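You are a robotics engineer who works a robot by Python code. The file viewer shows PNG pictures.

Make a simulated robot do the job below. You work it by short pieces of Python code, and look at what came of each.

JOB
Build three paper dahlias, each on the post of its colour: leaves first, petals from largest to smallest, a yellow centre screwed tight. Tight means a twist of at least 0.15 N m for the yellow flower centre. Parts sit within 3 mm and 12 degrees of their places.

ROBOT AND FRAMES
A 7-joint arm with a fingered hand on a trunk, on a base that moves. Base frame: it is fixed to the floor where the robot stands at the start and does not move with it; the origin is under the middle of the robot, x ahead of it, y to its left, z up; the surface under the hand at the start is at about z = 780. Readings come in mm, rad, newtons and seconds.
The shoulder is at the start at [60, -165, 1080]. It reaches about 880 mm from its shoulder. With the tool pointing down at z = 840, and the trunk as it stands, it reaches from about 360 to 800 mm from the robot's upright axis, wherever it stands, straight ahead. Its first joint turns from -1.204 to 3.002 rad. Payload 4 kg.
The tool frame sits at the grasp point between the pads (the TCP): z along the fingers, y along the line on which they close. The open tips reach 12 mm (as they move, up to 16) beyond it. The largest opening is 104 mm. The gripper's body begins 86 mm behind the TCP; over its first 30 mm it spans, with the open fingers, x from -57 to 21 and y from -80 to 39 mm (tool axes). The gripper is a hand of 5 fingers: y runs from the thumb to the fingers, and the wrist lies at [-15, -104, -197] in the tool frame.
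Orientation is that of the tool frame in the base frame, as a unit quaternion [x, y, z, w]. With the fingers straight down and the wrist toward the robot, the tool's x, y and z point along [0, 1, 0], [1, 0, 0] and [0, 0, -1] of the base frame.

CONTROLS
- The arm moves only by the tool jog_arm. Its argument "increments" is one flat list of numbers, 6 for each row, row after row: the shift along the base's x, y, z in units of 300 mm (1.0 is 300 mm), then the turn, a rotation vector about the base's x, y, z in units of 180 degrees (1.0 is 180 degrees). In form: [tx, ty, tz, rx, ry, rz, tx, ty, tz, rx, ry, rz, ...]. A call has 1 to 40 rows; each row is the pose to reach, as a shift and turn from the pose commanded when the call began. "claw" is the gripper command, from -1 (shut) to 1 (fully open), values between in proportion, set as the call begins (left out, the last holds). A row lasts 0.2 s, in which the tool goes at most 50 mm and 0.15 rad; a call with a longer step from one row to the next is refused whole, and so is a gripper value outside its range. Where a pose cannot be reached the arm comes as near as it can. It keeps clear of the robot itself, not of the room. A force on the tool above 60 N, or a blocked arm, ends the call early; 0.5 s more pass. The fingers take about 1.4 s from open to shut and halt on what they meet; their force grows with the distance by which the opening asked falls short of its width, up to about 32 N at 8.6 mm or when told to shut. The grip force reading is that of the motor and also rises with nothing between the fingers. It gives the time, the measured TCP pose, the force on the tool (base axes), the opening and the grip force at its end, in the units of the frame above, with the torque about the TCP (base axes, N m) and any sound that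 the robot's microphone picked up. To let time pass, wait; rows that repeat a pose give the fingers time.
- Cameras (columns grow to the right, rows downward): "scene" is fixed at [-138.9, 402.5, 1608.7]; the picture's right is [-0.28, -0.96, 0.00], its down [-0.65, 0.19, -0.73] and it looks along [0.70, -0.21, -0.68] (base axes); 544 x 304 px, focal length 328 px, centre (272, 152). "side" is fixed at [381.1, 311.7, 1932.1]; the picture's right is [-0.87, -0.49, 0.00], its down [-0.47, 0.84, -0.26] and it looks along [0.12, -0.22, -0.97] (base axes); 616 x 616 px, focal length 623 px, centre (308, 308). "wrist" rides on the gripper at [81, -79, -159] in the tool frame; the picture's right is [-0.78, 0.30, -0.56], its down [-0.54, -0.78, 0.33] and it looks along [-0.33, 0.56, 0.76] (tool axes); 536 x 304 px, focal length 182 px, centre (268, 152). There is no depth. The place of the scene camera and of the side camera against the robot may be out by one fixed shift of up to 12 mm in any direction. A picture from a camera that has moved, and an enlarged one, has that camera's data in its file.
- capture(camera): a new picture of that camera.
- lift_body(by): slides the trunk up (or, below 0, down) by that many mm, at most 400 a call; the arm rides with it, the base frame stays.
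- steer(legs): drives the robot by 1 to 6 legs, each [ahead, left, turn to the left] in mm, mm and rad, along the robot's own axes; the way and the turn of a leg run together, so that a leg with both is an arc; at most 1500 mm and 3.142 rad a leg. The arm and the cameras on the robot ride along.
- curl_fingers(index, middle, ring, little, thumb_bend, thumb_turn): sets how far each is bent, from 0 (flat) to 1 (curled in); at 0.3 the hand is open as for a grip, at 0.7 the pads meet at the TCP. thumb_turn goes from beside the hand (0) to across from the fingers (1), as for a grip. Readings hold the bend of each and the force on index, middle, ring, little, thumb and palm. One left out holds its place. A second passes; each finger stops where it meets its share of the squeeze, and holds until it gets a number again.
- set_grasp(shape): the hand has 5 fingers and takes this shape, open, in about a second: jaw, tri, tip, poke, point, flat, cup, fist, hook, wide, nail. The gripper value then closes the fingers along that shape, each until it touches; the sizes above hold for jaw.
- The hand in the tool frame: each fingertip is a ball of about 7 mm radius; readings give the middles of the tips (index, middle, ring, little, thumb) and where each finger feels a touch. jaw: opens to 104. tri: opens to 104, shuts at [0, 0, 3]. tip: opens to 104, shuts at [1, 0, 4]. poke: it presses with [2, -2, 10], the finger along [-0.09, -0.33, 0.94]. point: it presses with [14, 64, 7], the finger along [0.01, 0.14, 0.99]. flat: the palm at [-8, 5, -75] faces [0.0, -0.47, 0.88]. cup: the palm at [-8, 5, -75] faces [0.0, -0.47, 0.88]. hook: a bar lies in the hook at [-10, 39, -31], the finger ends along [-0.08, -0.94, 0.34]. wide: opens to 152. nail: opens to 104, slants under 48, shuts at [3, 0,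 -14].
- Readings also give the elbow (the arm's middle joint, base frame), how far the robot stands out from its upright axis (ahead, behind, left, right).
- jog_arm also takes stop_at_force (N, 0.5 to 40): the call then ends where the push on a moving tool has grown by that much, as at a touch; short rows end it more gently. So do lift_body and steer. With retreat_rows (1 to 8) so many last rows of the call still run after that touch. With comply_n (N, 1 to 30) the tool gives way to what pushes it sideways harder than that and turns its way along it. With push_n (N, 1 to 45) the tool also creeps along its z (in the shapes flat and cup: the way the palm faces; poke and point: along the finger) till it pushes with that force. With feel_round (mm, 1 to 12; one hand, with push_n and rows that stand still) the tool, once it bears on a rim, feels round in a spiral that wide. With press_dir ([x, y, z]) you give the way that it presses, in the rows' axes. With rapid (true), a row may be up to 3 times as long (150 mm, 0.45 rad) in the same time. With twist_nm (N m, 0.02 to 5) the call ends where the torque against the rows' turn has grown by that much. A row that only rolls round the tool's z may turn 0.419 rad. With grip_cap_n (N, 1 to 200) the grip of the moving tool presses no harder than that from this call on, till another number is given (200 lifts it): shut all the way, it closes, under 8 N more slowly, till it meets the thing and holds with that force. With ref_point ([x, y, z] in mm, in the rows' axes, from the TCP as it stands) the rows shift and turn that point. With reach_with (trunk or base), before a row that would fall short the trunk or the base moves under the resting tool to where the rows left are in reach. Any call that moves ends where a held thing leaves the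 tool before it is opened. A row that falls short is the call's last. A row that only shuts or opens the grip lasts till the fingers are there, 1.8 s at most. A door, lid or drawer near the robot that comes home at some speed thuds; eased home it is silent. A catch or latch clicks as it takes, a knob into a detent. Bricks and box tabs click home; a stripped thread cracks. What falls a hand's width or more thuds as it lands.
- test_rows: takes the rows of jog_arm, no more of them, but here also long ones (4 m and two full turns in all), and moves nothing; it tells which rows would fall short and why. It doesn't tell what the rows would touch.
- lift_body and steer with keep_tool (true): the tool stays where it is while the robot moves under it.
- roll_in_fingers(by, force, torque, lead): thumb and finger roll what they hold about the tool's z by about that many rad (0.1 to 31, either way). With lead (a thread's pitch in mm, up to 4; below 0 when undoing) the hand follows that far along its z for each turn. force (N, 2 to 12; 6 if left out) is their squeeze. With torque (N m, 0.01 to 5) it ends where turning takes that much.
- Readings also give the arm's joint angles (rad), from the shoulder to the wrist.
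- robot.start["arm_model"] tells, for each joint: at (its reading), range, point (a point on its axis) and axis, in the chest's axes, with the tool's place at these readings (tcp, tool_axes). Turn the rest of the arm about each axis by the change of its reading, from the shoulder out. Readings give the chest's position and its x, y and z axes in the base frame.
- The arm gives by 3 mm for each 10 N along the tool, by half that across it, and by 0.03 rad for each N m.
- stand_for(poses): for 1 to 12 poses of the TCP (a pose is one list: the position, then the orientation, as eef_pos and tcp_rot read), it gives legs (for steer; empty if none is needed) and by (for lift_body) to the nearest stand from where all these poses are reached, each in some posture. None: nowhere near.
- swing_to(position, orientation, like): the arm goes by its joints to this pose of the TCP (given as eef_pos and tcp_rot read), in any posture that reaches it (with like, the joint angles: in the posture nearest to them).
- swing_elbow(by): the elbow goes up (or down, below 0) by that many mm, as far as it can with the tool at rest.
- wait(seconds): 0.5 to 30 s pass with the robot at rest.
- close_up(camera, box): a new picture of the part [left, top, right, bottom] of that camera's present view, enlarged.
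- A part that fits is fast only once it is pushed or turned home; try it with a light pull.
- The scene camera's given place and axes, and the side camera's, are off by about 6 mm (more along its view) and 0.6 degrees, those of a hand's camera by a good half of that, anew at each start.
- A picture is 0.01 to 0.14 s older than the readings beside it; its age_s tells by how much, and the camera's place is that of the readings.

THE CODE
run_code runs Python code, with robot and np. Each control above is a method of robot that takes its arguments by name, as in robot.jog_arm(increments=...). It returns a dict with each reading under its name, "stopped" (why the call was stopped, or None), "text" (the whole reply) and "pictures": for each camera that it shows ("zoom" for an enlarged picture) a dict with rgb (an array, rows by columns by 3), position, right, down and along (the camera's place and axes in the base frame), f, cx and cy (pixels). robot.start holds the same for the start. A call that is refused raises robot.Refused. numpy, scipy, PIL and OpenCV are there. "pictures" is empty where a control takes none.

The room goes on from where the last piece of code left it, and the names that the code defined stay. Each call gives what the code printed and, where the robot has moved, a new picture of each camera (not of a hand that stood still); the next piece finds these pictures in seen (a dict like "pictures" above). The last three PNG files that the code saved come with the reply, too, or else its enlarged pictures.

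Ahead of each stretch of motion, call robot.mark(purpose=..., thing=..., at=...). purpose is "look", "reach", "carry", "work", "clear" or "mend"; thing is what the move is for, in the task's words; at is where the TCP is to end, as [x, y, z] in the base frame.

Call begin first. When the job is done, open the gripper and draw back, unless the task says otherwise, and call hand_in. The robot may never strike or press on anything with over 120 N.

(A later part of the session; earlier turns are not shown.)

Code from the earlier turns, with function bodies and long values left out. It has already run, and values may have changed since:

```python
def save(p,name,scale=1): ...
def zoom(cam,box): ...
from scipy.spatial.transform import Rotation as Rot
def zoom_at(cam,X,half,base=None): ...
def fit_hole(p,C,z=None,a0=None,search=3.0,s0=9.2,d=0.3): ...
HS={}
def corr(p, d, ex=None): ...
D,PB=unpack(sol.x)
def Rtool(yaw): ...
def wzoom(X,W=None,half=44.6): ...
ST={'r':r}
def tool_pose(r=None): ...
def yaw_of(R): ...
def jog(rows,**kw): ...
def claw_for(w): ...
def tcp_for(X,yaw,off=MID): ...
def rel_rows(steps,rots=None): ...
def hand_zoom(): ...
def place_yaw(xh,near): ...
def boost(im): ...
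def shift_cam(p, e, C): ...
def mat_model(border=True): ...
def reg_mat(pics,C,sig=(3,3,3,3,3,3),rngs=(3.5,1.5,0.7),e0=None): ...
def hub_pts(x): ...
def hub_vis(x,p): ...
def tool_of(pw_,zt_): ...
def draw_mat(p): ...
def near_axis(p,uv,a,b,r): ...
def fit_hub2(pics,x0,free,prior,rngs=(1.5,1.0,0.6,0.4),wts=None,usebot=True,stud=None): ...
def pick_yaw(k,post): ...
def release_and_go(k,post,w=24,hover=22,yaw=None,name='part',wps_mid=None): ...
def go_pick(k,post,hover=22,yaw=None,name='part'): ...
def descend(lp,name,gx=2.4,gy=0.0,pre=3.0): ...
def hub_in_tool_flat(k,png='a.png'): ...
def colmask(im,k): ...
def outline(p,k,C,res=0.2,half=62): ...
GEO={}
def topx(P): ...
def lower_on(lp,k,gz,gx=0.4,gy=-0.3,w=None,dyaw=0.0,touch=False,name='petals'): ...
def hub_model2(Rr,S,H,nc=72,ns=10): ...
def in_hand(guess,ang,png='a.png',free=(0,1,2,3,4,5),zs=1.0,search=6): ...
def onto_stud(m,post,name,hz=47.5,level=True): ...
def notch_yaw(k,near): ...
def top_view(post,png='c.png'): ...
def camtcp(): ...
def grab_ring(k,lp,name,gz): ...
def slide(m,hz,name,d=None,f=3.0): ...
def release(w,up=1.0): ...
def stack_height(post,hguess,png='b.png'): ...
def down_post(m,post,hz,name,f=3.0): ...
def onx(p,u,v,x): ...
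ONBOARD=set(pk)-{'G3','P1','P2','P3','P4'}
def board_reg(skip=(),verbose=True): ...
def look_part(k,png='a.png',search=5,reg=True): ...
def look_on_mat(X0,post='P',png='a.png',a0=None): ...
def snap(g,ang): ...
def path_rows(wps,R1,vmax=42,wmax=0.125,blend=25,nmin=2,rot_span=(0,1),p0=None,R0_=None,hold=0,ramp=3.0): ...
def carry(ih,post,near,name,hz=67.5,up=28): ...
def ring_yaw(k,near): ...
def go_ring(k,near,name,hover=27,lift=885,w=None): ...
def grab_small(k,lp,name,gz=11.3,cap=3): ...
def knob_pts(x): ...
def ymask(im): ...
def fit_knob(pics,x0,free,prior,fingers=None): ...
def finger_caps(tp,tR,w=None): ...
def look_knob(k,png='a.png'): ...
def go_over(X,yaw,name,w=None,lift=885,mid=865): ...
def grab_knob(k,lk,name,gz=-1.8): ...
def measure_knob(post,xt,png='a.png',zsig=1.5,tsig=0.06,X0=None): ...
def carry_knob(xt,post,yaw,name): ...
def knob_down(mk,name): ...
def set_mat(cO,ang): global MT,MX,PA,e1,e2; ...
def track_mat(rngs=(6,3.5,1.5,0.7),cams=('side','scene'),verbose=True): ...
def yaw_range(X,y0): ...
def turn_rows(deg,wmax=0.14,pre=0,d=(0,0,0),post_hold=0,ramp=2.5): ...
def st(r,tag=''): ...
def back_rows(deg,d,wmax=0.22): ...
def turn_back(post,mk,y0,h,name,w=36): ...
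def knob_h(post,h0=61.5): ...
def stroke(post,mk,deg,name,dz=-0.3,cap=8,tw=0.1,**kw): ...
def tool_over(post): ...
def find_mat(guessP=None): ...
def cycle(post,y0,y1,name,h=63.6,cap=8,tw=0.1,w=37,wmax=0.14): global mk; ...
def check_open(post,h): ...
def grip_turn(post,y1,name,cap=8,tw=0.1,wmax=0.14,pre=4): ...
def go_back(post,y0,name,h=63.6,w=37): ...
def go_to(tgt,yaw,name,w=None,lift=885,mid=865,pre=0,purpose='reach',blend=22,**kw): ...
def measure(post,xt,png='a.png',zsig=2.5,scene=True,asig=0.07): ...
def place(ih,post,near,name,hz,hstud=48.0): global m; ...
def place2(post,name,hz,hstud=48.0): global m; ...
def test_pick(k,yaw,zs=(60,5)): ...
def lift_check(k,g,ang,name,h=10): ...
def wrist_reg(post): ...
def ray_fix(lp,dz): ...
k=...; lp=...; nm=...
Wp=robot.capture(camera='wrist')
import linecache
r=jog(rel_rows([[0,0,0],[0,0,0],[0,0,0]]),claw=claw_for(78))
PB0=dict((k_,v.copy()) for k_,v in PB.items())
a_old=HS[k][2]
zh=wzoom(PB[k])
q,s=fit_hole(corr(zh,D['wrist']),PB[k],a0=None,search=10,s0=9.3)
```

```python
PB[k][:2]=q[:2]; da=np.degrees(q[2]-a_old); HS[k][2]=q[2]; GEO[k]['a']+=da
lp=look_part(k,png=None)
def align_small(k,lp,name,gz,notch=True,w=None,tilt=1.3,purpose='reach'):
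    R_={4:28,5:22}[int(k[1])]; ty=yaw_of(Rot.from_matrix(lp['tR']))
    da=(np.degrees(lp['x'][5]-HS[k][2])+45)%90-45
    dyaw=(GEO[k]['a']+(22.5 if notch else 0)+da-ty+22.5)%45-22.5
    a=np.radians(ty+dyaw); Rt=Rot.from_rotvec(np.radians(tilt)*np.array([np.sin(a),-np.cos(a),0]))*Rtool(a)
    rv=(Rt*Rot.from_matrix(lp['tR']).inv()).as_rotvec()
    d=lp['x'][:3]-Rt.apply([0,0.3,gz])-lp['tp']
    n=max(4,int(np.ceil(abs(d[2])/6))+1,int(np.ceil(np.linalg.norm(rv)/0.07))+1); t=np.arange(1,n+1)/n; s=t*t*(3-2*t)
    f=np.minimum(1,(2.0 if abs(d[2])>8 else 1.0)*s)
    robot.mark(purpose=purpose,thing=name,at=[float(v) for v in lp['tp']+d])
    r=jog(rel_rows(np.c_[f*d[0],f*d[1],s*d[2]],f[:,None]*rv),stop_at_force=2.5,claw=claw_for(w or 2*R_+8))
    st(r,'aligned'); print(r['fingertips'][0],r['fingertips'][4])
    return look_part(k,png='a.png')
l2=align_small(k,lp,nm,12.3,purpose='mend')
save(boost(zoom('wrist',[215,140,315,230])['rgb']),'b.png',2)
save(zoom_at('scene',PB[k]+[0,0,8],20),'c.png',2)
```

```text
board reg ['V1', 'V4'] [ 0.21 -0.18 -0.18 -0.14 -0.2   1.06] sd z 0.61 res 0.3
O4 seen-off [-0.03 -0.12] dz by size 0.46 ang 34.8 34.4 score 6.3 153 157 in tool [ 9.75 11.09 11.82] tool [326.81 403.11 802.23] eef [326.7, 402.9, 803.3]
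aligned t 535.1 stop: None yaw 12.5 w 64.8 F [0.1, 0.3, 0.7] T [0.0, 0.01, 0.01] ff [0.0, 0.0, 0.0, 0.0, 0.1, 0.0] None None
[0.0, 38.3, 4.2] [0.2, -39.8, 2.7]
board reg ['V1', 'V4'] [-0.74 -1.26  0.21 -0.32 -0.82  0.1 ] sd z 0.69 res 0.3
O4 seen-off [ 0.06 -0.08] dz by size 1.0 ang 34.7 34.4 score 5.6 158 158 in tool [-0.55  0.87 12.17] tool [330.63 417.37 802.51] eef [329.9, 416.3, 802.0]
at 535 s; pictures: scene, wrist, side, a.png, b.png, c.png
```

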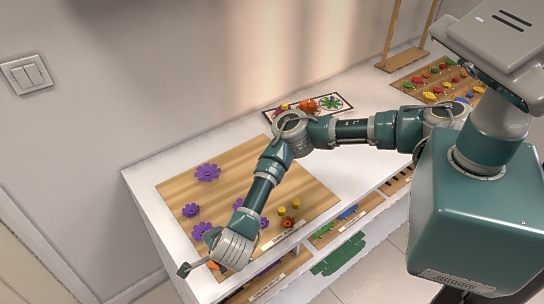

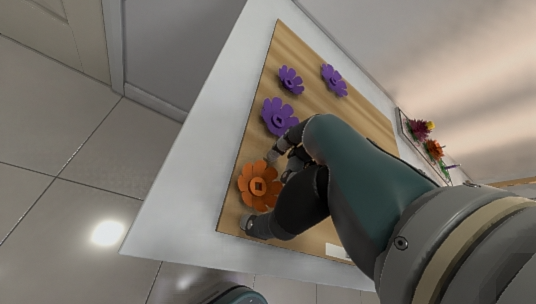

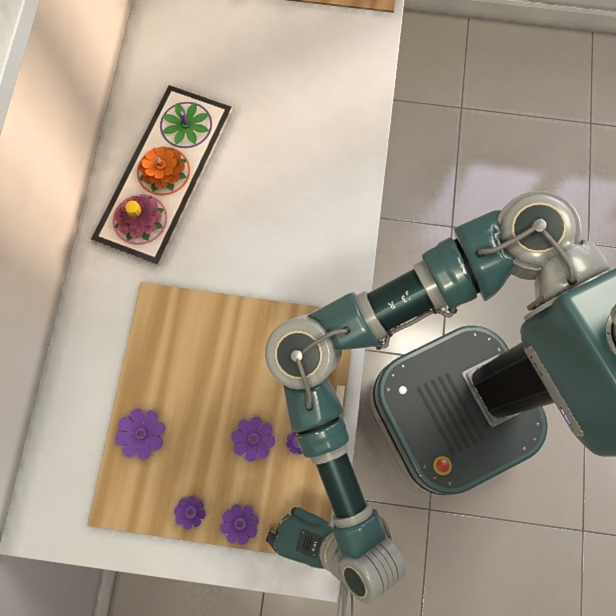

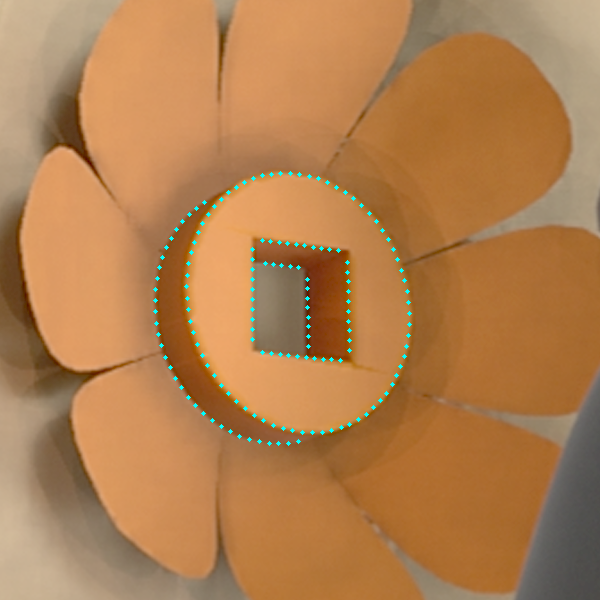

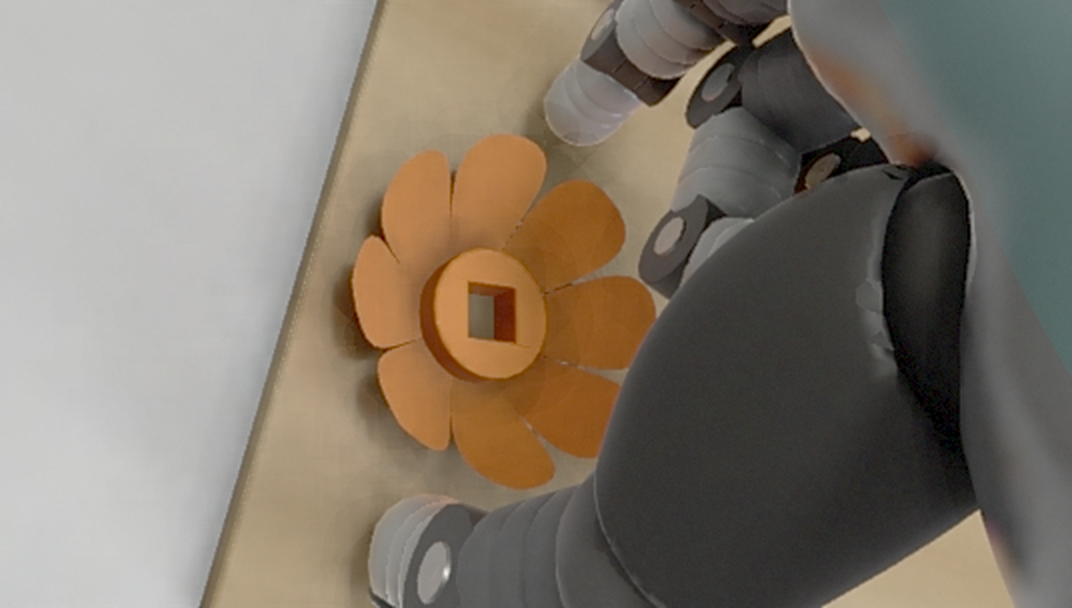

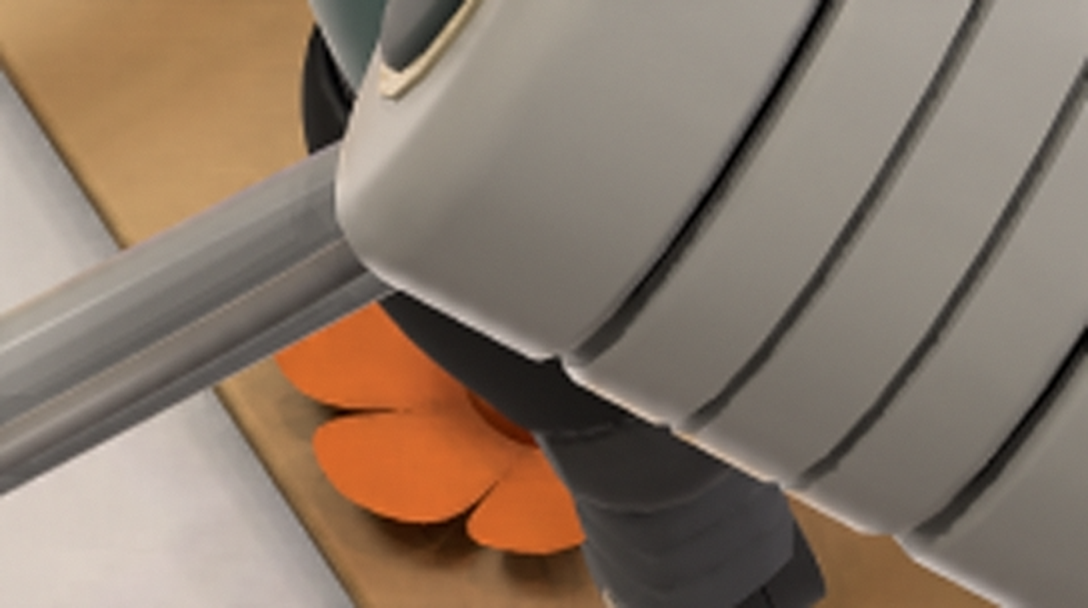

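```python
d=l2['tR']@np.array([-0.3,0.9,-0.7])
r=jog(rel_rows([d,d])); l2=look_part(k,png=None)
r=jog(rel_rows([[0,0,0]]*5),claw=claw_for(38),grip_cap_n=1.5); st(r,'touch'); print(r['fingertips'][0],r['fingertips'][4],r['finger_force'])
ih=in_hand([0,0.3,12],l2['x'][5],zs=1.5)
save(boost(zoom('wrist',[215,140,315,230])['rgb']),'b.png',2)
```

```text
board reg ['V1', 'V4'] [-1.84  0.76 -0.75 -0.34 -0.42  1.11] sd z 0.76 res 0.3
O4 seen-off [0.33 0.21] dz by size 0.44 ang 34.5 34.4 score 5.5 156 158 in tool [-0.44 -0.31 12.16] tool [332.07 417.79 802.53] eef [331.1, 417.3, 803.5]
touch t 537.2 stop: None yaw 12.5 w 47.9 F [-0.7, -0.9, -0.1] T [0.01, 0.01, 0.01] ff [1.6, 0.0, 0.1, 0.0, 1.5, 0.1] [[0.1, 25.4, 5.8], None, None, None, [-0.1, -27.2, 4.2]] None
[-0.2, 31.1, 4.3] [-0.3, -31.5, 2.3] 1.4
in hand [-0.24  0.41 11.73] tilt [-0.37  0.06] hole-yaw 22.5 [10.43  9.    6.2 ] score 5.4 157 158
at 537 s; pictures: scene, wrist, side, a.png, b.png
```

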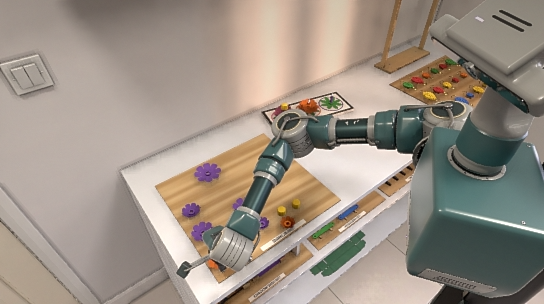

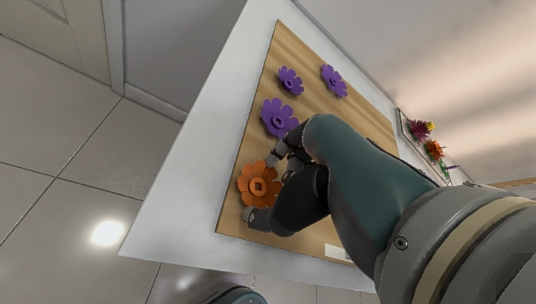

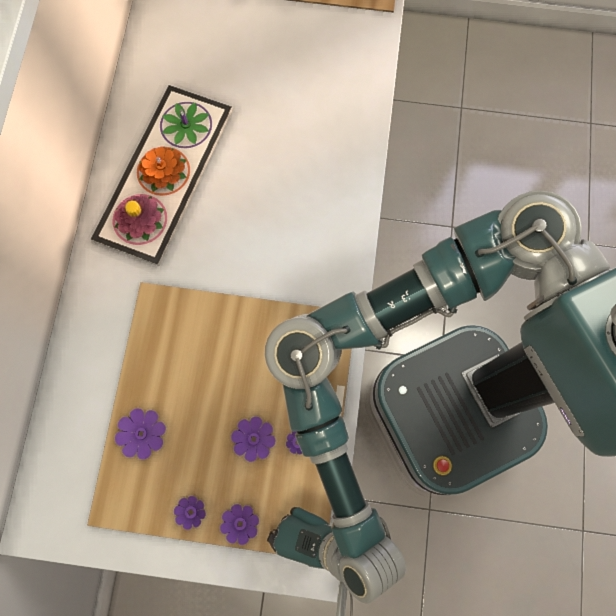

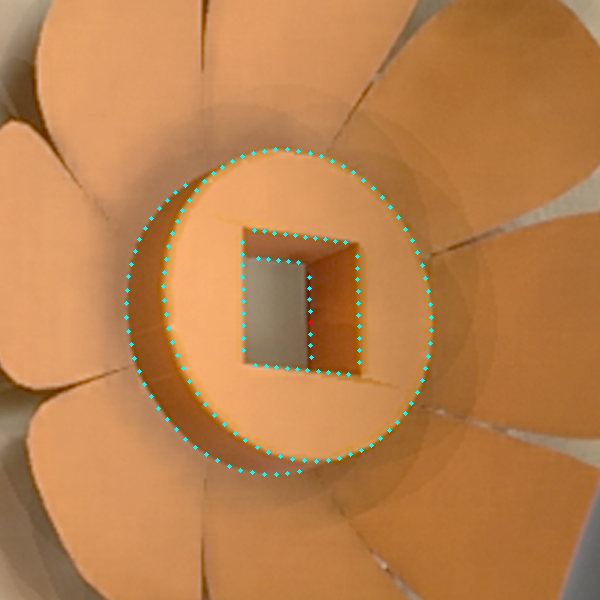

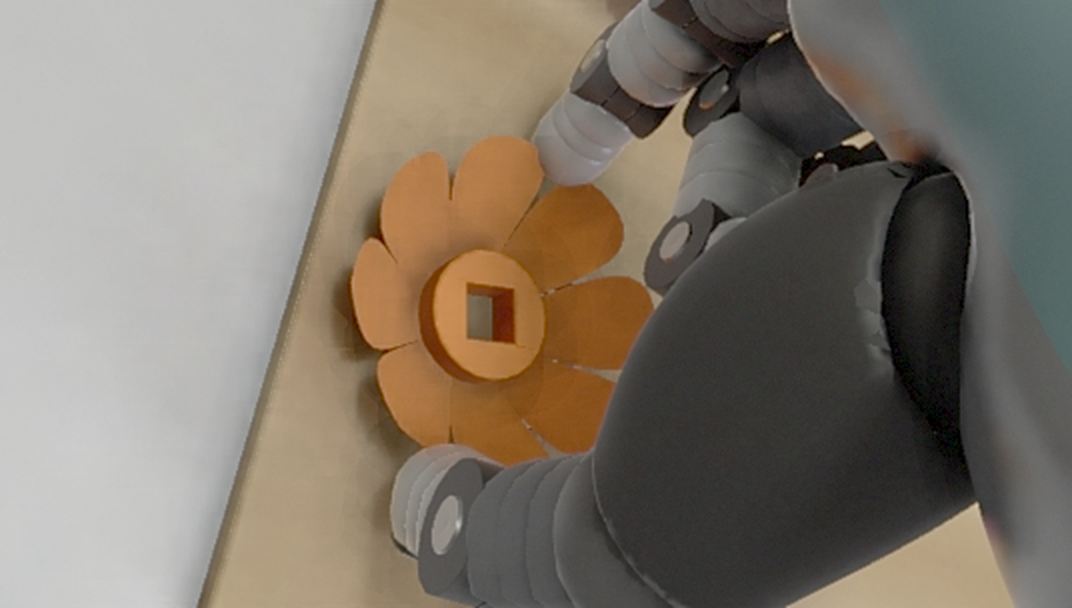

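```python
r=jog(rel_rows([[0,0,-1.2],[0,0,-2.5],[0,0,-3.3],[0,0,-3.3]])); st(r,'sink'); print(r['fingertips'][0],r['fingertips'][4],r['finger_force'])
ih=in_hand([0,0.3,9],l2['x'][5],zs=1.5,png=None)
r=jog(rel_rows([[0,0,0]]*3),claw=claw_for(32),grip_cap_n=4); st(r,'firm'); print(r['fingertips'][0],r['fingertips'][4],r['finger_force'])
ih=in_hand(ih['xt'][:3],l2['x'][5],zs=1.5)
save(boost(zoom('wrist',[215,140,315,230])['rgb']),'b.png',2)
```

```text
sink t 538.4 stop: None yaw 12.5 w 46.9 F [-0.2, -0.4, 0.5] T [-0.01, 0.0, -0.02] ff [1.3, 0.1, 0.0, 0.0, 1.1, 0.0] [[0.9, 26.0, 2.4], None, None, None, [-0.5, -26.8, 0.8]] None
[0.2, 29.9, 3.3] [-0.3, -31.5, 2.3] 1.9
in hand [-0.15  0.52  7.87] tilt [-0.3   0.34] hole-yaw 22.4 [10.43  9.    6.2 ] score 5.3 158 158
firm t 539.2 stop: None yaw 12.5 w 46.3 F [0.4, 0.8, -0.1] T [0.05, -0.02, 0.02] ff [3.7, 0.0, 0.1, 0.0, 3.5, 0.1] [[0.2, 24.5, 2.0], None, None, None, [-0.3, -25.9, -0.3]] None
[-0.4, 29.4, 4.4] [-0.2, -31.5, 2.2] 4.0
in hand [-0.13  0.09  6.76] tilt [-0.7   0.66] hole-yaw 22.8 [10.43  9.    6.2 ] score 5.4 150 158
at 539 s; pictures: scene, wrist, side, a.png, b.png
```

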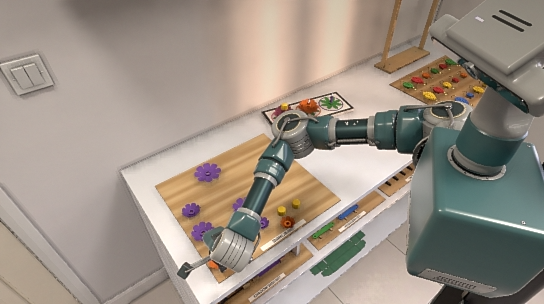

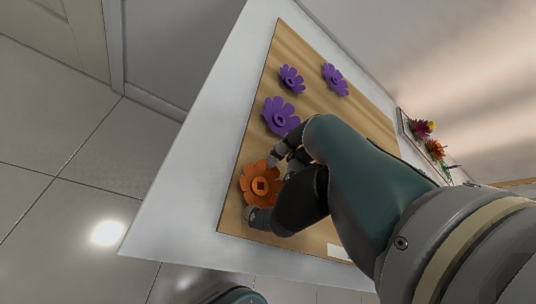

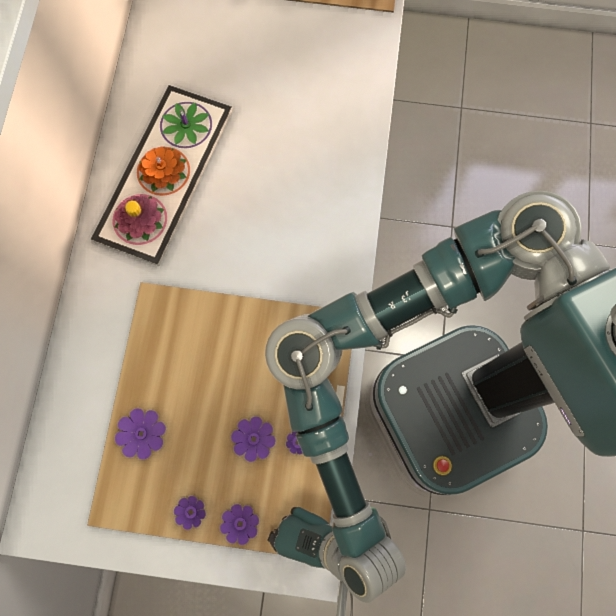

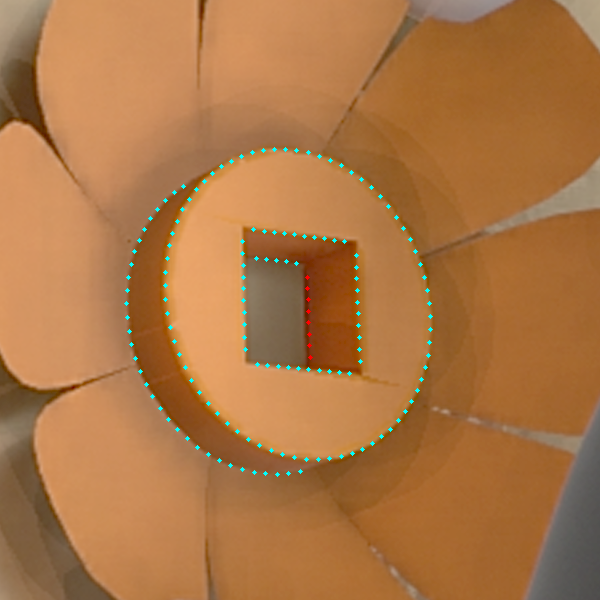

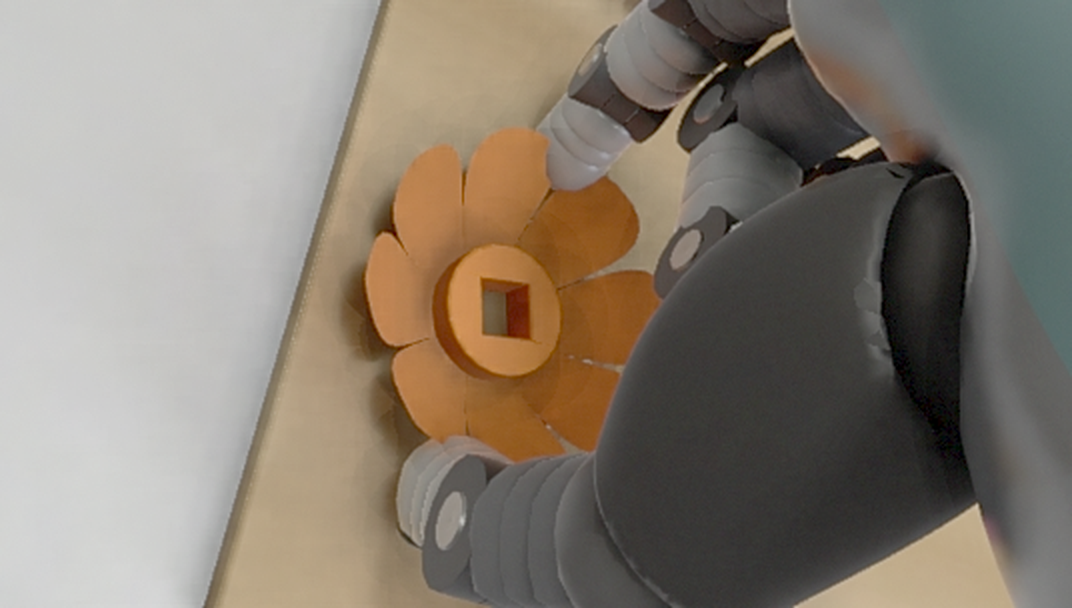

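```python
def lift_check(k,g,ang,name,h=10):
    robot.mark(purpose='carry',thing=name,at=[float(v) for v in tool_pose()[0]+[0,0,h]])
    r=jog(rel_rows([[0,0,.2*h],[0,0,.6*h],[0,0,h]])); st(r,'lift')
    ih=in_hand(g,ang,zs=1.5)
    ok=r['finger forces'][0]>1.8 and r['finger forces'][4]>1.8 and np.degrees(np.linalg.norm(ih['xt'][3:5]))<7 and ih['n']>90
    if ok: ONBOARD.discard(k)
    return ih,ok
ih,ok=lift_check(k,ih['xt'][:3],l2['x'][5],nm)
CARRY=dict(vmax=38,ramp=6.0)
if ok: ok=place(ih,'O',-14,nm,39.0,hstud=48.5)
print(ok); st(ST['r'])
```

```text
lift t 540.3 stop: None yaw 12.5 w 46.3 F [-1.1, 0.5, -0.3] T [0.0, 0.03, -0.01] ff [3.7, 0.0, 0.0, 0.0, 3.6, 0.0] [[-0.2, 25.7, 2.3], None, None, None, [0.1, -26.8, -0.7]] None
in hand [-0.13  0.1   6.74] tilt [-0.43  0.71] hole-yaw 23.0 [10.43  9.    6.2 ] score 4.9 157 158
over post [909.6, -63.0, 868.5] None 45.2 [3.4, 0.1, 0.0, 0.0, 3.4, 0.0] [[0.1, 25.2, 2.5], None, None, None, [0.2, -26.3, 0.5]] yaw -14.9 [1.504, 1.459, -1.873, 1.255, -2.147, 0.949, -1.805]
reg 445 522 tool [ 0.05  0.03 75.6 ] -15.0 | hub-post [ 1.16 -0.85 67.56] tilt [-0.65  1.08] dang -1.2 hole 9.15 [(136, 158), (28, 64)] in tool [-0.57  1.27  8.05]
on stud None [-0.6, 0.6, -0.8] [3.3, 0.0, 0.0, 0.1, 3.4, 0.1]
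reg 446 554 tool [-1.08  1.95 56.21] -14.9 | hub-post [-0.27  1.8  49.65] tilt [-0.83  1.02] dang -1.8 hole 9.09 [(129, 133), (23, 64)] in tool [0.05 0.8  6.56]
down post None [-0.6, 0.8, 2.4] [4.6, 0.0, 0.0, 0.0, 5.1, 0.1] 43.7
reg 412 555 tool [-1.23  0.7  46.47] -14.9 | hub-post [-0.35 -0.12 39.46] tilt [-1.62  0.48] dang -1.3 hole 9.16 [(109, 116), (25, 56)] in tool [-0.58  1.03  7.01]
True
 t 550.3 stop: None yaw -15.0 w 43.7 F [-0.6, 0.8, 2.4] T [0.0, -0.01, 0.0] ff [4.6, 0.0, 0.0, 0.0, 5.1, 0.1] [[0.7, 26.6, 4.5], None, None, None, [-1.3, -28.4, 3.4]] None
at 550 s; pictures: scene, wrist, side, a.png, b.png, c.png
```

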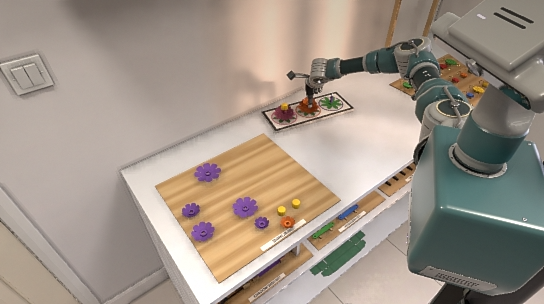

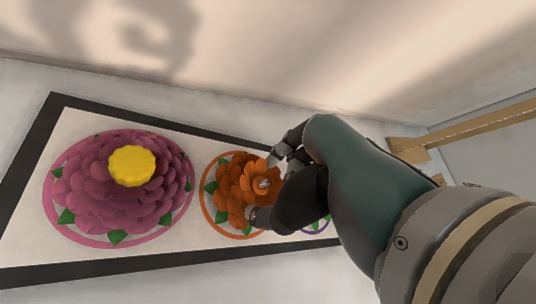

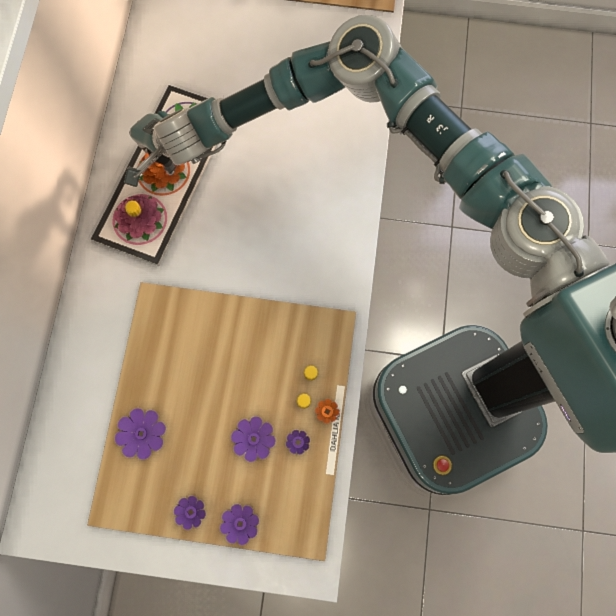

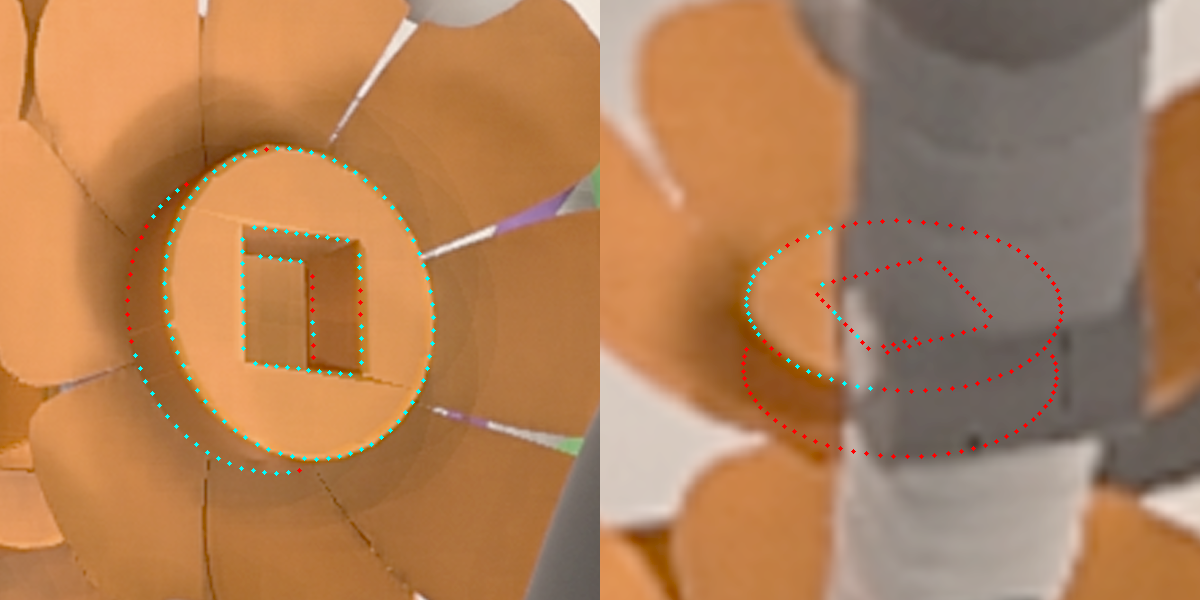

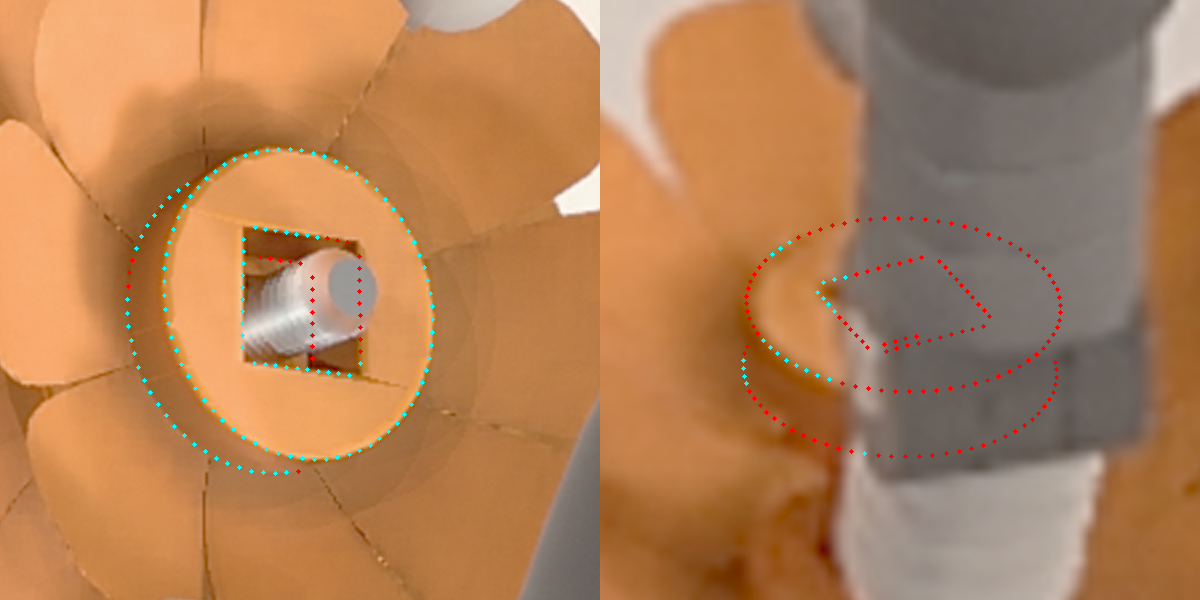

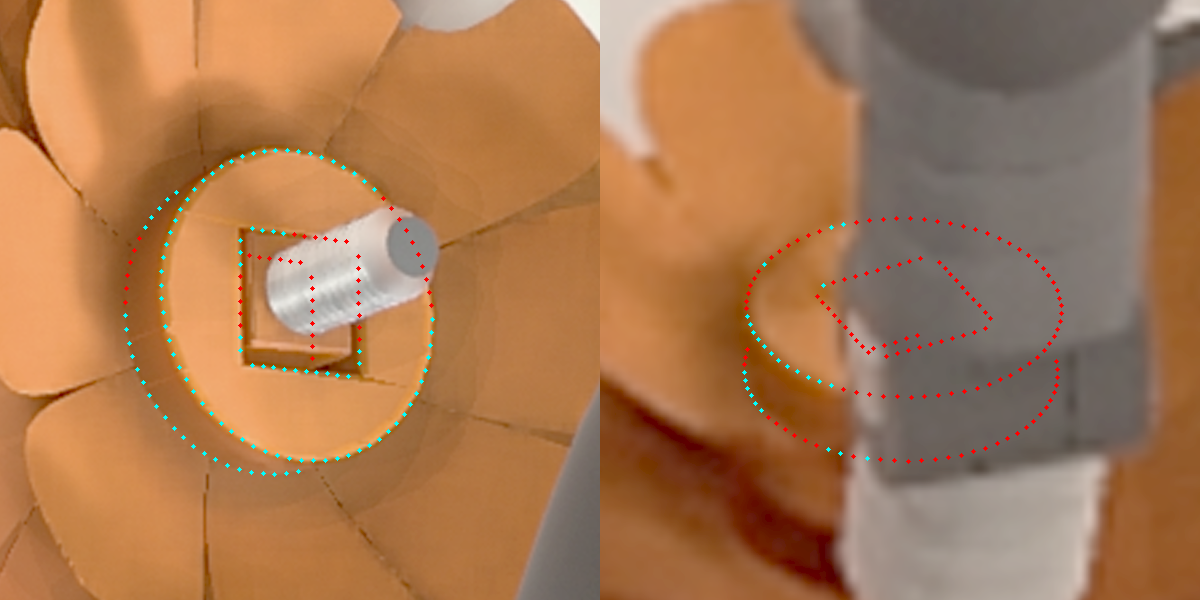

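```python
release(58,up=1.5); h=stack_height('O',34.6)
def go_notch(k,near,name,hover=27,w=None):
    yaw=notch_yaw(k,near); return go_to(tcp_for(PB[k]+[0,0,hover],yaw,[0,0,7.5]),yaw,name,w=w)
if abs(h-35)<1.6:
    k='O5'; nm='smallest orange petals'
    r=go_notch(k,-43,nm)
    if r: lp=look_part(k); top_view('O')
```

```text
open 61.1 [0.7, 0.3, 0.4] None [0.0, 0.0, 0.1, 0.0, 0.1, 0.0] [-0.9, 37.4, 3.6] [0.3, -38.7, 1.9]
stack top [ 0.43  0.37 35.1 ] 85 89
at [391.5, 199.0, 826.6] None yaw -43.3 w 57.8 [1.595, 0.414, -2.117, 2.014, -1.665, 1.709, 0.204]
board reg ['V2', 'V5'] [ 1.03  0.99  0.33  0.09 -0.08 -0.09] sd z 0.5 res 0.1
O5 seen-off [-0.   -0.06] dz by size 1.36 ang 1.4 1.7 score 5.7 150 153 in tool [-2.26  0.95 35.36] tool [393.88 201.39 825.74] eef [391.5, 199.0, 826.6]
at 557 s; pictures: scene, wrist, side, b.png, a.png, c.png
```

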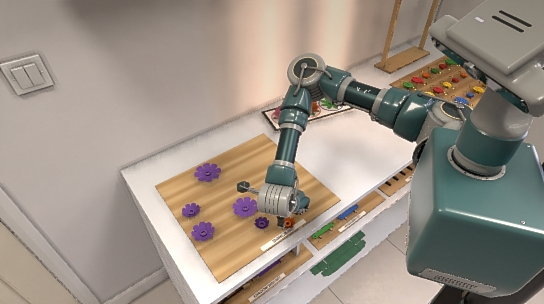

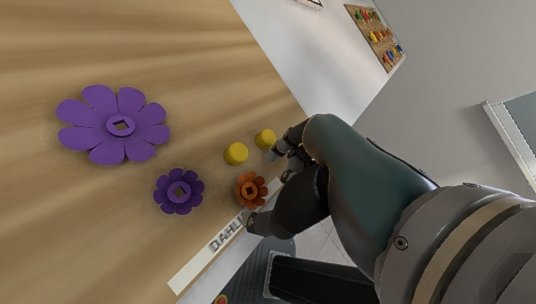

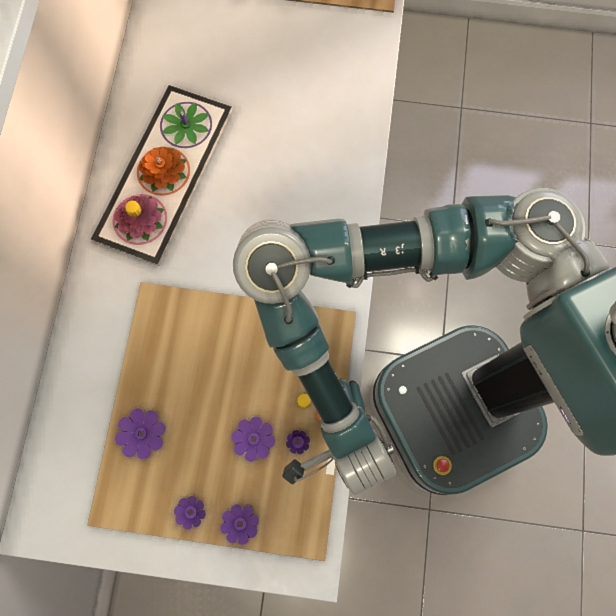

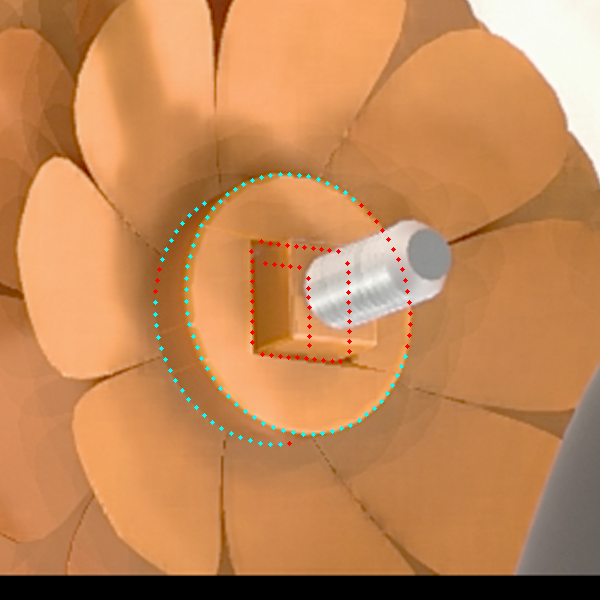

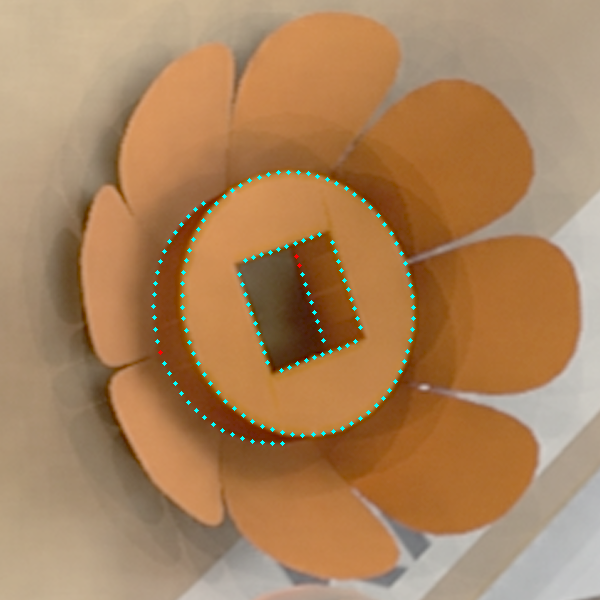

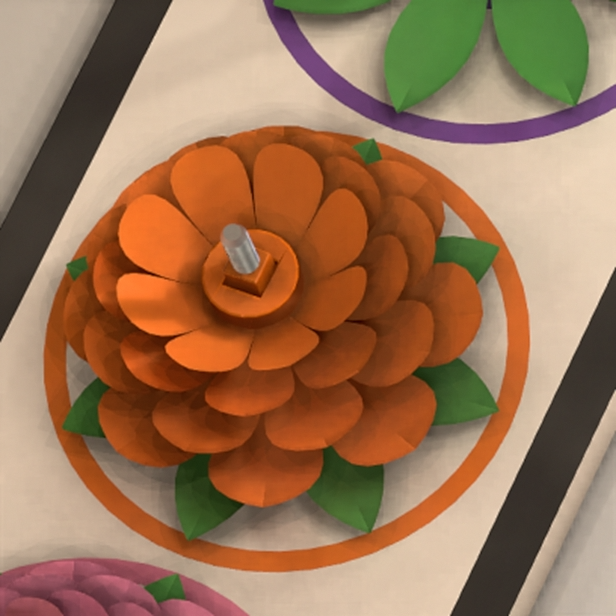

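```python
def grab_two(k,lp,name,gz=12.5,over=1.2,cap=3.5):
    R_={4:28,5:22}[int(k[1])]
    l2=align_small(k,lp,name,gz)
    e=l2['xt']-np.array([0,0.0,gz])
    if np.linalg.norm(e)>4 or not l2['good']: print('CHECK'); return None,l2
    if abs(e[0])>1.3 or abs(e[1])>0.9 or e[2]<-0.6 or e[2]>0.9:
        d=l2['tR']@e*0.8; jog(rel_rows([d,d])); l2=look_part(k,png=None); e=l2['xt']-np.array([0,0,gz])
        if abs(e[0])>1.8 or abs(e[1])>1.5 or e[2]<-1.0 or e[2]>1.4: print('CHECK'); return None,l2
    r=jog(rel_rows([[0,0,0]]*5),claw=claw_for(2*R_-18),grip_cap_n=1.5); st(r,'touch'); ft=np.array(r['fingertips']); print(ft[0],ft[4])
    ih=in_hand([0,0.3,gz-0.5],l2['x'][5],zs=1.5,png='b.png')
    t=r.get('touch')
    if not t or t[0] is None or t[4] is None or np.degrees(np.linalg.norm(ih['xt'][3:5]))>4: print('CHECK'); return None,l2
    h=np.clip((t[0][2]+t[4][2])/2-3.4+over,0,5)
    r=jog(rel_rows([[0,0,-h*.4],[0,0,-h*.8],[0,0,-h]])); st(r,'sink %.1f'%h)
    r=jog(rel_rows([[0,0,0]]*3),claw=claw_for(2*R_-24),grip_cap_n=cap); st(r,'firm')
    ih=in_hand(ih['xt'][:3]-[0,0,h+0.5],l2['x'][5],zs=1.5,png='c.png')
    return ih,l2
ih,l2=grab_two(k,lp,nm)
```

```text
aligned t 558.1 stop: None yaw -43.8 w 52.2 F [0.8, 0.0, 0.2] T [-0.03, -0.04, 0.04] ff [0.1, 0.1, 0.0, 0.1, 0.0, 0.0] None None
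[0.4, 32.1, 4.0] [0.0, -34.2, 3.4]
board reg ['V2', 'V5'] [ 0.52  1.48 -0.67 -0.08  0.06 -0.13] sd z 0.46 res 0.2
O5 seen-off [-0.   -0.14] dz by size 1.15 ang 1.2 1.7 score 5.0 144 154 in tool [ 0.13  0.19 10.7 ] tool [392.48 199.34 801.07] eef [390.9, 197.3, 801.9]
board reg ['V2', 'V5'] [ 0.83  0.91 -0.9  -0.13  0.14  0.2 ] sd z 0.48 res 0.2
O5 seen-off [-0.08 -0.1 ] dz by size 1.14 ang 1.4 1.7 score 4.9 148 154 in tool [ 0.41  0.02 12.99] tool [392.3  199.09 803.35] eef [390.3, 196.7, 804.9]
touch t 560.3 stop: None yaw -43.8 w 38.8 F [-0.1, 0.3, 0.4] T [-0.01, 0.05, -0.01] ff [1.7, 0.0, 0.1, 0.0, 1.9, 0.0] [[0.0, 21.3, 5.1], None, None, None, [-0.5, -21.3, 5.1]] None
[ 0.5 26.5  4. ] [  0.7 -27.4   2.7]
in hand [-0.19  0.33 11.9 ] tilt [-0.63 -0.28] hole-yaw 44.4 [10.43  9.    6.2 ] score 4.9 146 154
sink 2.9 t 561.3 stop: None yaw -43.8 w 39.2 F [-0.1, 0.3, 1.5] T [0.02, 0.01, -0.01] ff [2.2, 0.0, 0.0, 0.0, 2.2, 0.1] [[-0.9, 21.3, 3.7], None, None, None, [-0.4, -21.3, 2.9]] None
firm t 562.1 stop: None yaw -43.8 w 35.7 F [0.0, 0.2, 2.4] T [-0.01, -0.01, -0.01] ff [4.0, 0.0, 0.0, 0.1, 4.3, 0.0] [[-0.1, 21.4, 3.9], None, None, None, [-0.2, -21.3, 2.7]] None
in hand [-0.19  0.39  9.54] tilt [-0.5   0.25] hole-yaw 44.8 [10.43  9.    6.2 ] score 4.7 144 154
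at 562 s; pictures: scene, wrist, side, a.png, b.png, c.png
```

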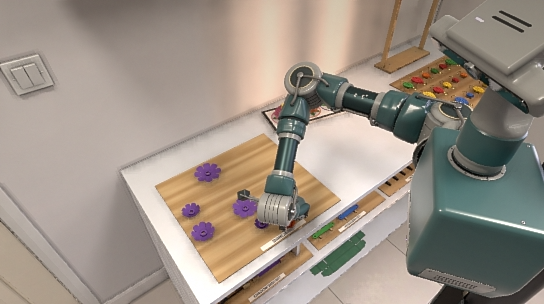

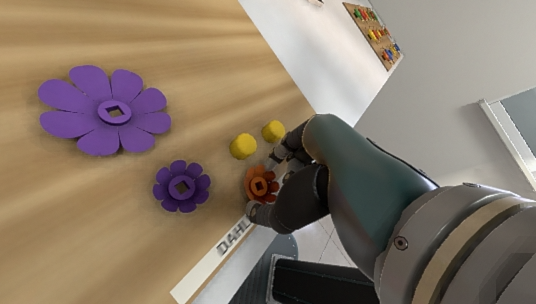

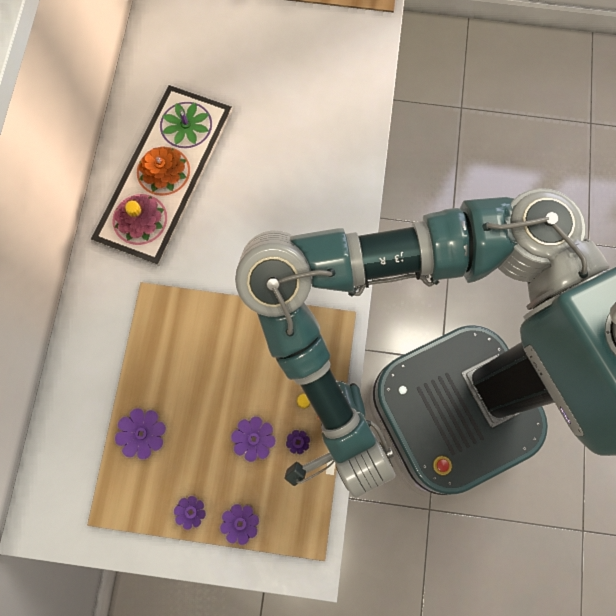

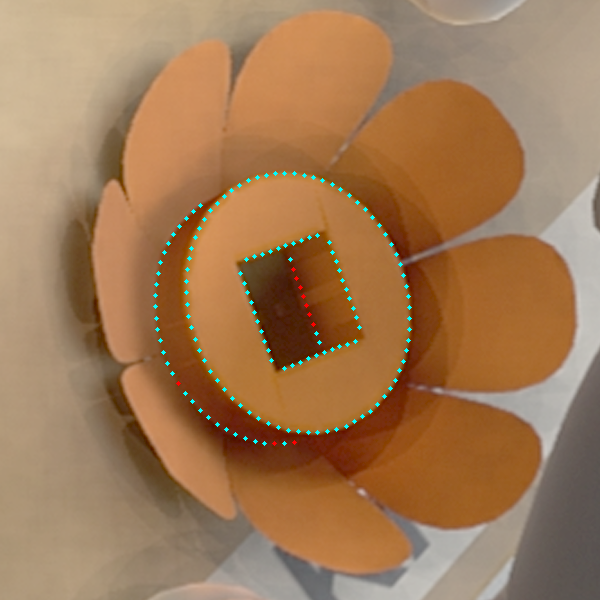

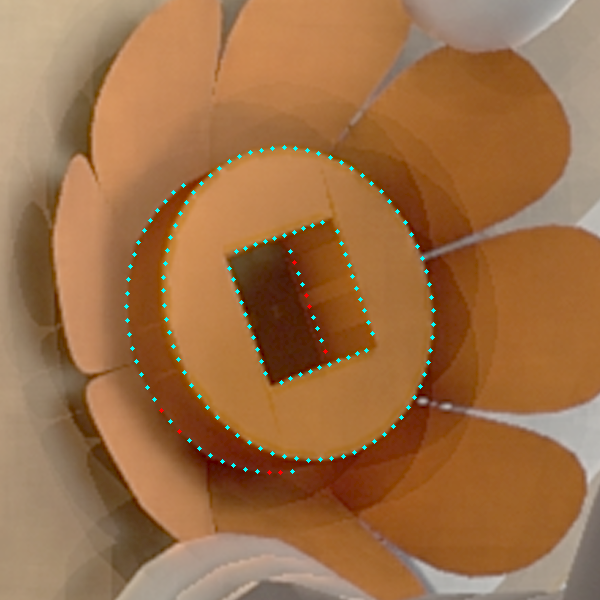

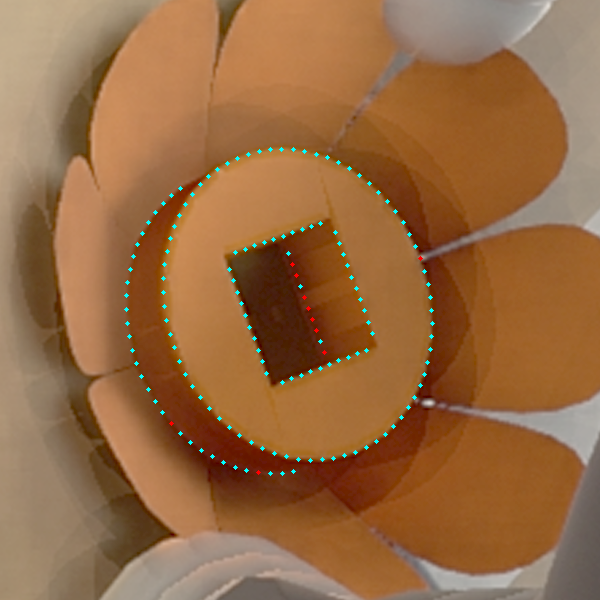

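```python
r=jog(rel_rows([[0,0,-.9],[0,0,-1.8],[0,0,-1.8]])); st(r,'sink'); print(r['fingertips'][0],r['fingertips'][4])
ih=in_hand(ih['xt'][:3]-[0,0,1],l2['x'][5],zs=1.5,png=None)
ih,ok=lift_check(k,ih['xt'][:3],l2['x'][5],nm); print(ok)
```

```text
sink t 562.9 stop: None yaw -43.8 w 35.3 F [0.6, -0.1, 0.6] T [0.0, -0.02, -0.02] ff [3.2, 0.0, 0.0, 0.0, 3.2, 0.0] [[0.8, 19.5, 2.7], None, None, None, [-0.1, -19.6, 0.9]] None
[0.8, 25.7, 4.4] [0.1, -26.5, 3.3]
in hand [-0.16  0.35  6.62] tilt [-0.12  0.15] hole-yaw -44.5 [10.43  9.    6.2 ] score 4.9 143 155
lift t 563.9 stop: None yaw -43.8 w 35.3 F [-0.1, 0.2, 0.6] T [0.01, 0.02, 0.02] ff [3.5, 0.0, 0.0, 0.1, 3.3, 0.0] [[0.0, 20.0, 2.9], None, None, None, [0.8, -21.6, 0.8]] None
in hand [-0.06  0.27  6.87] tilt [0.17 0.23] hole-yaw -44.1 [10.43  9.    6.2 ] score 2.8 138 155
True
at 564 s; pictures: scene, wrist, side, a.png
```

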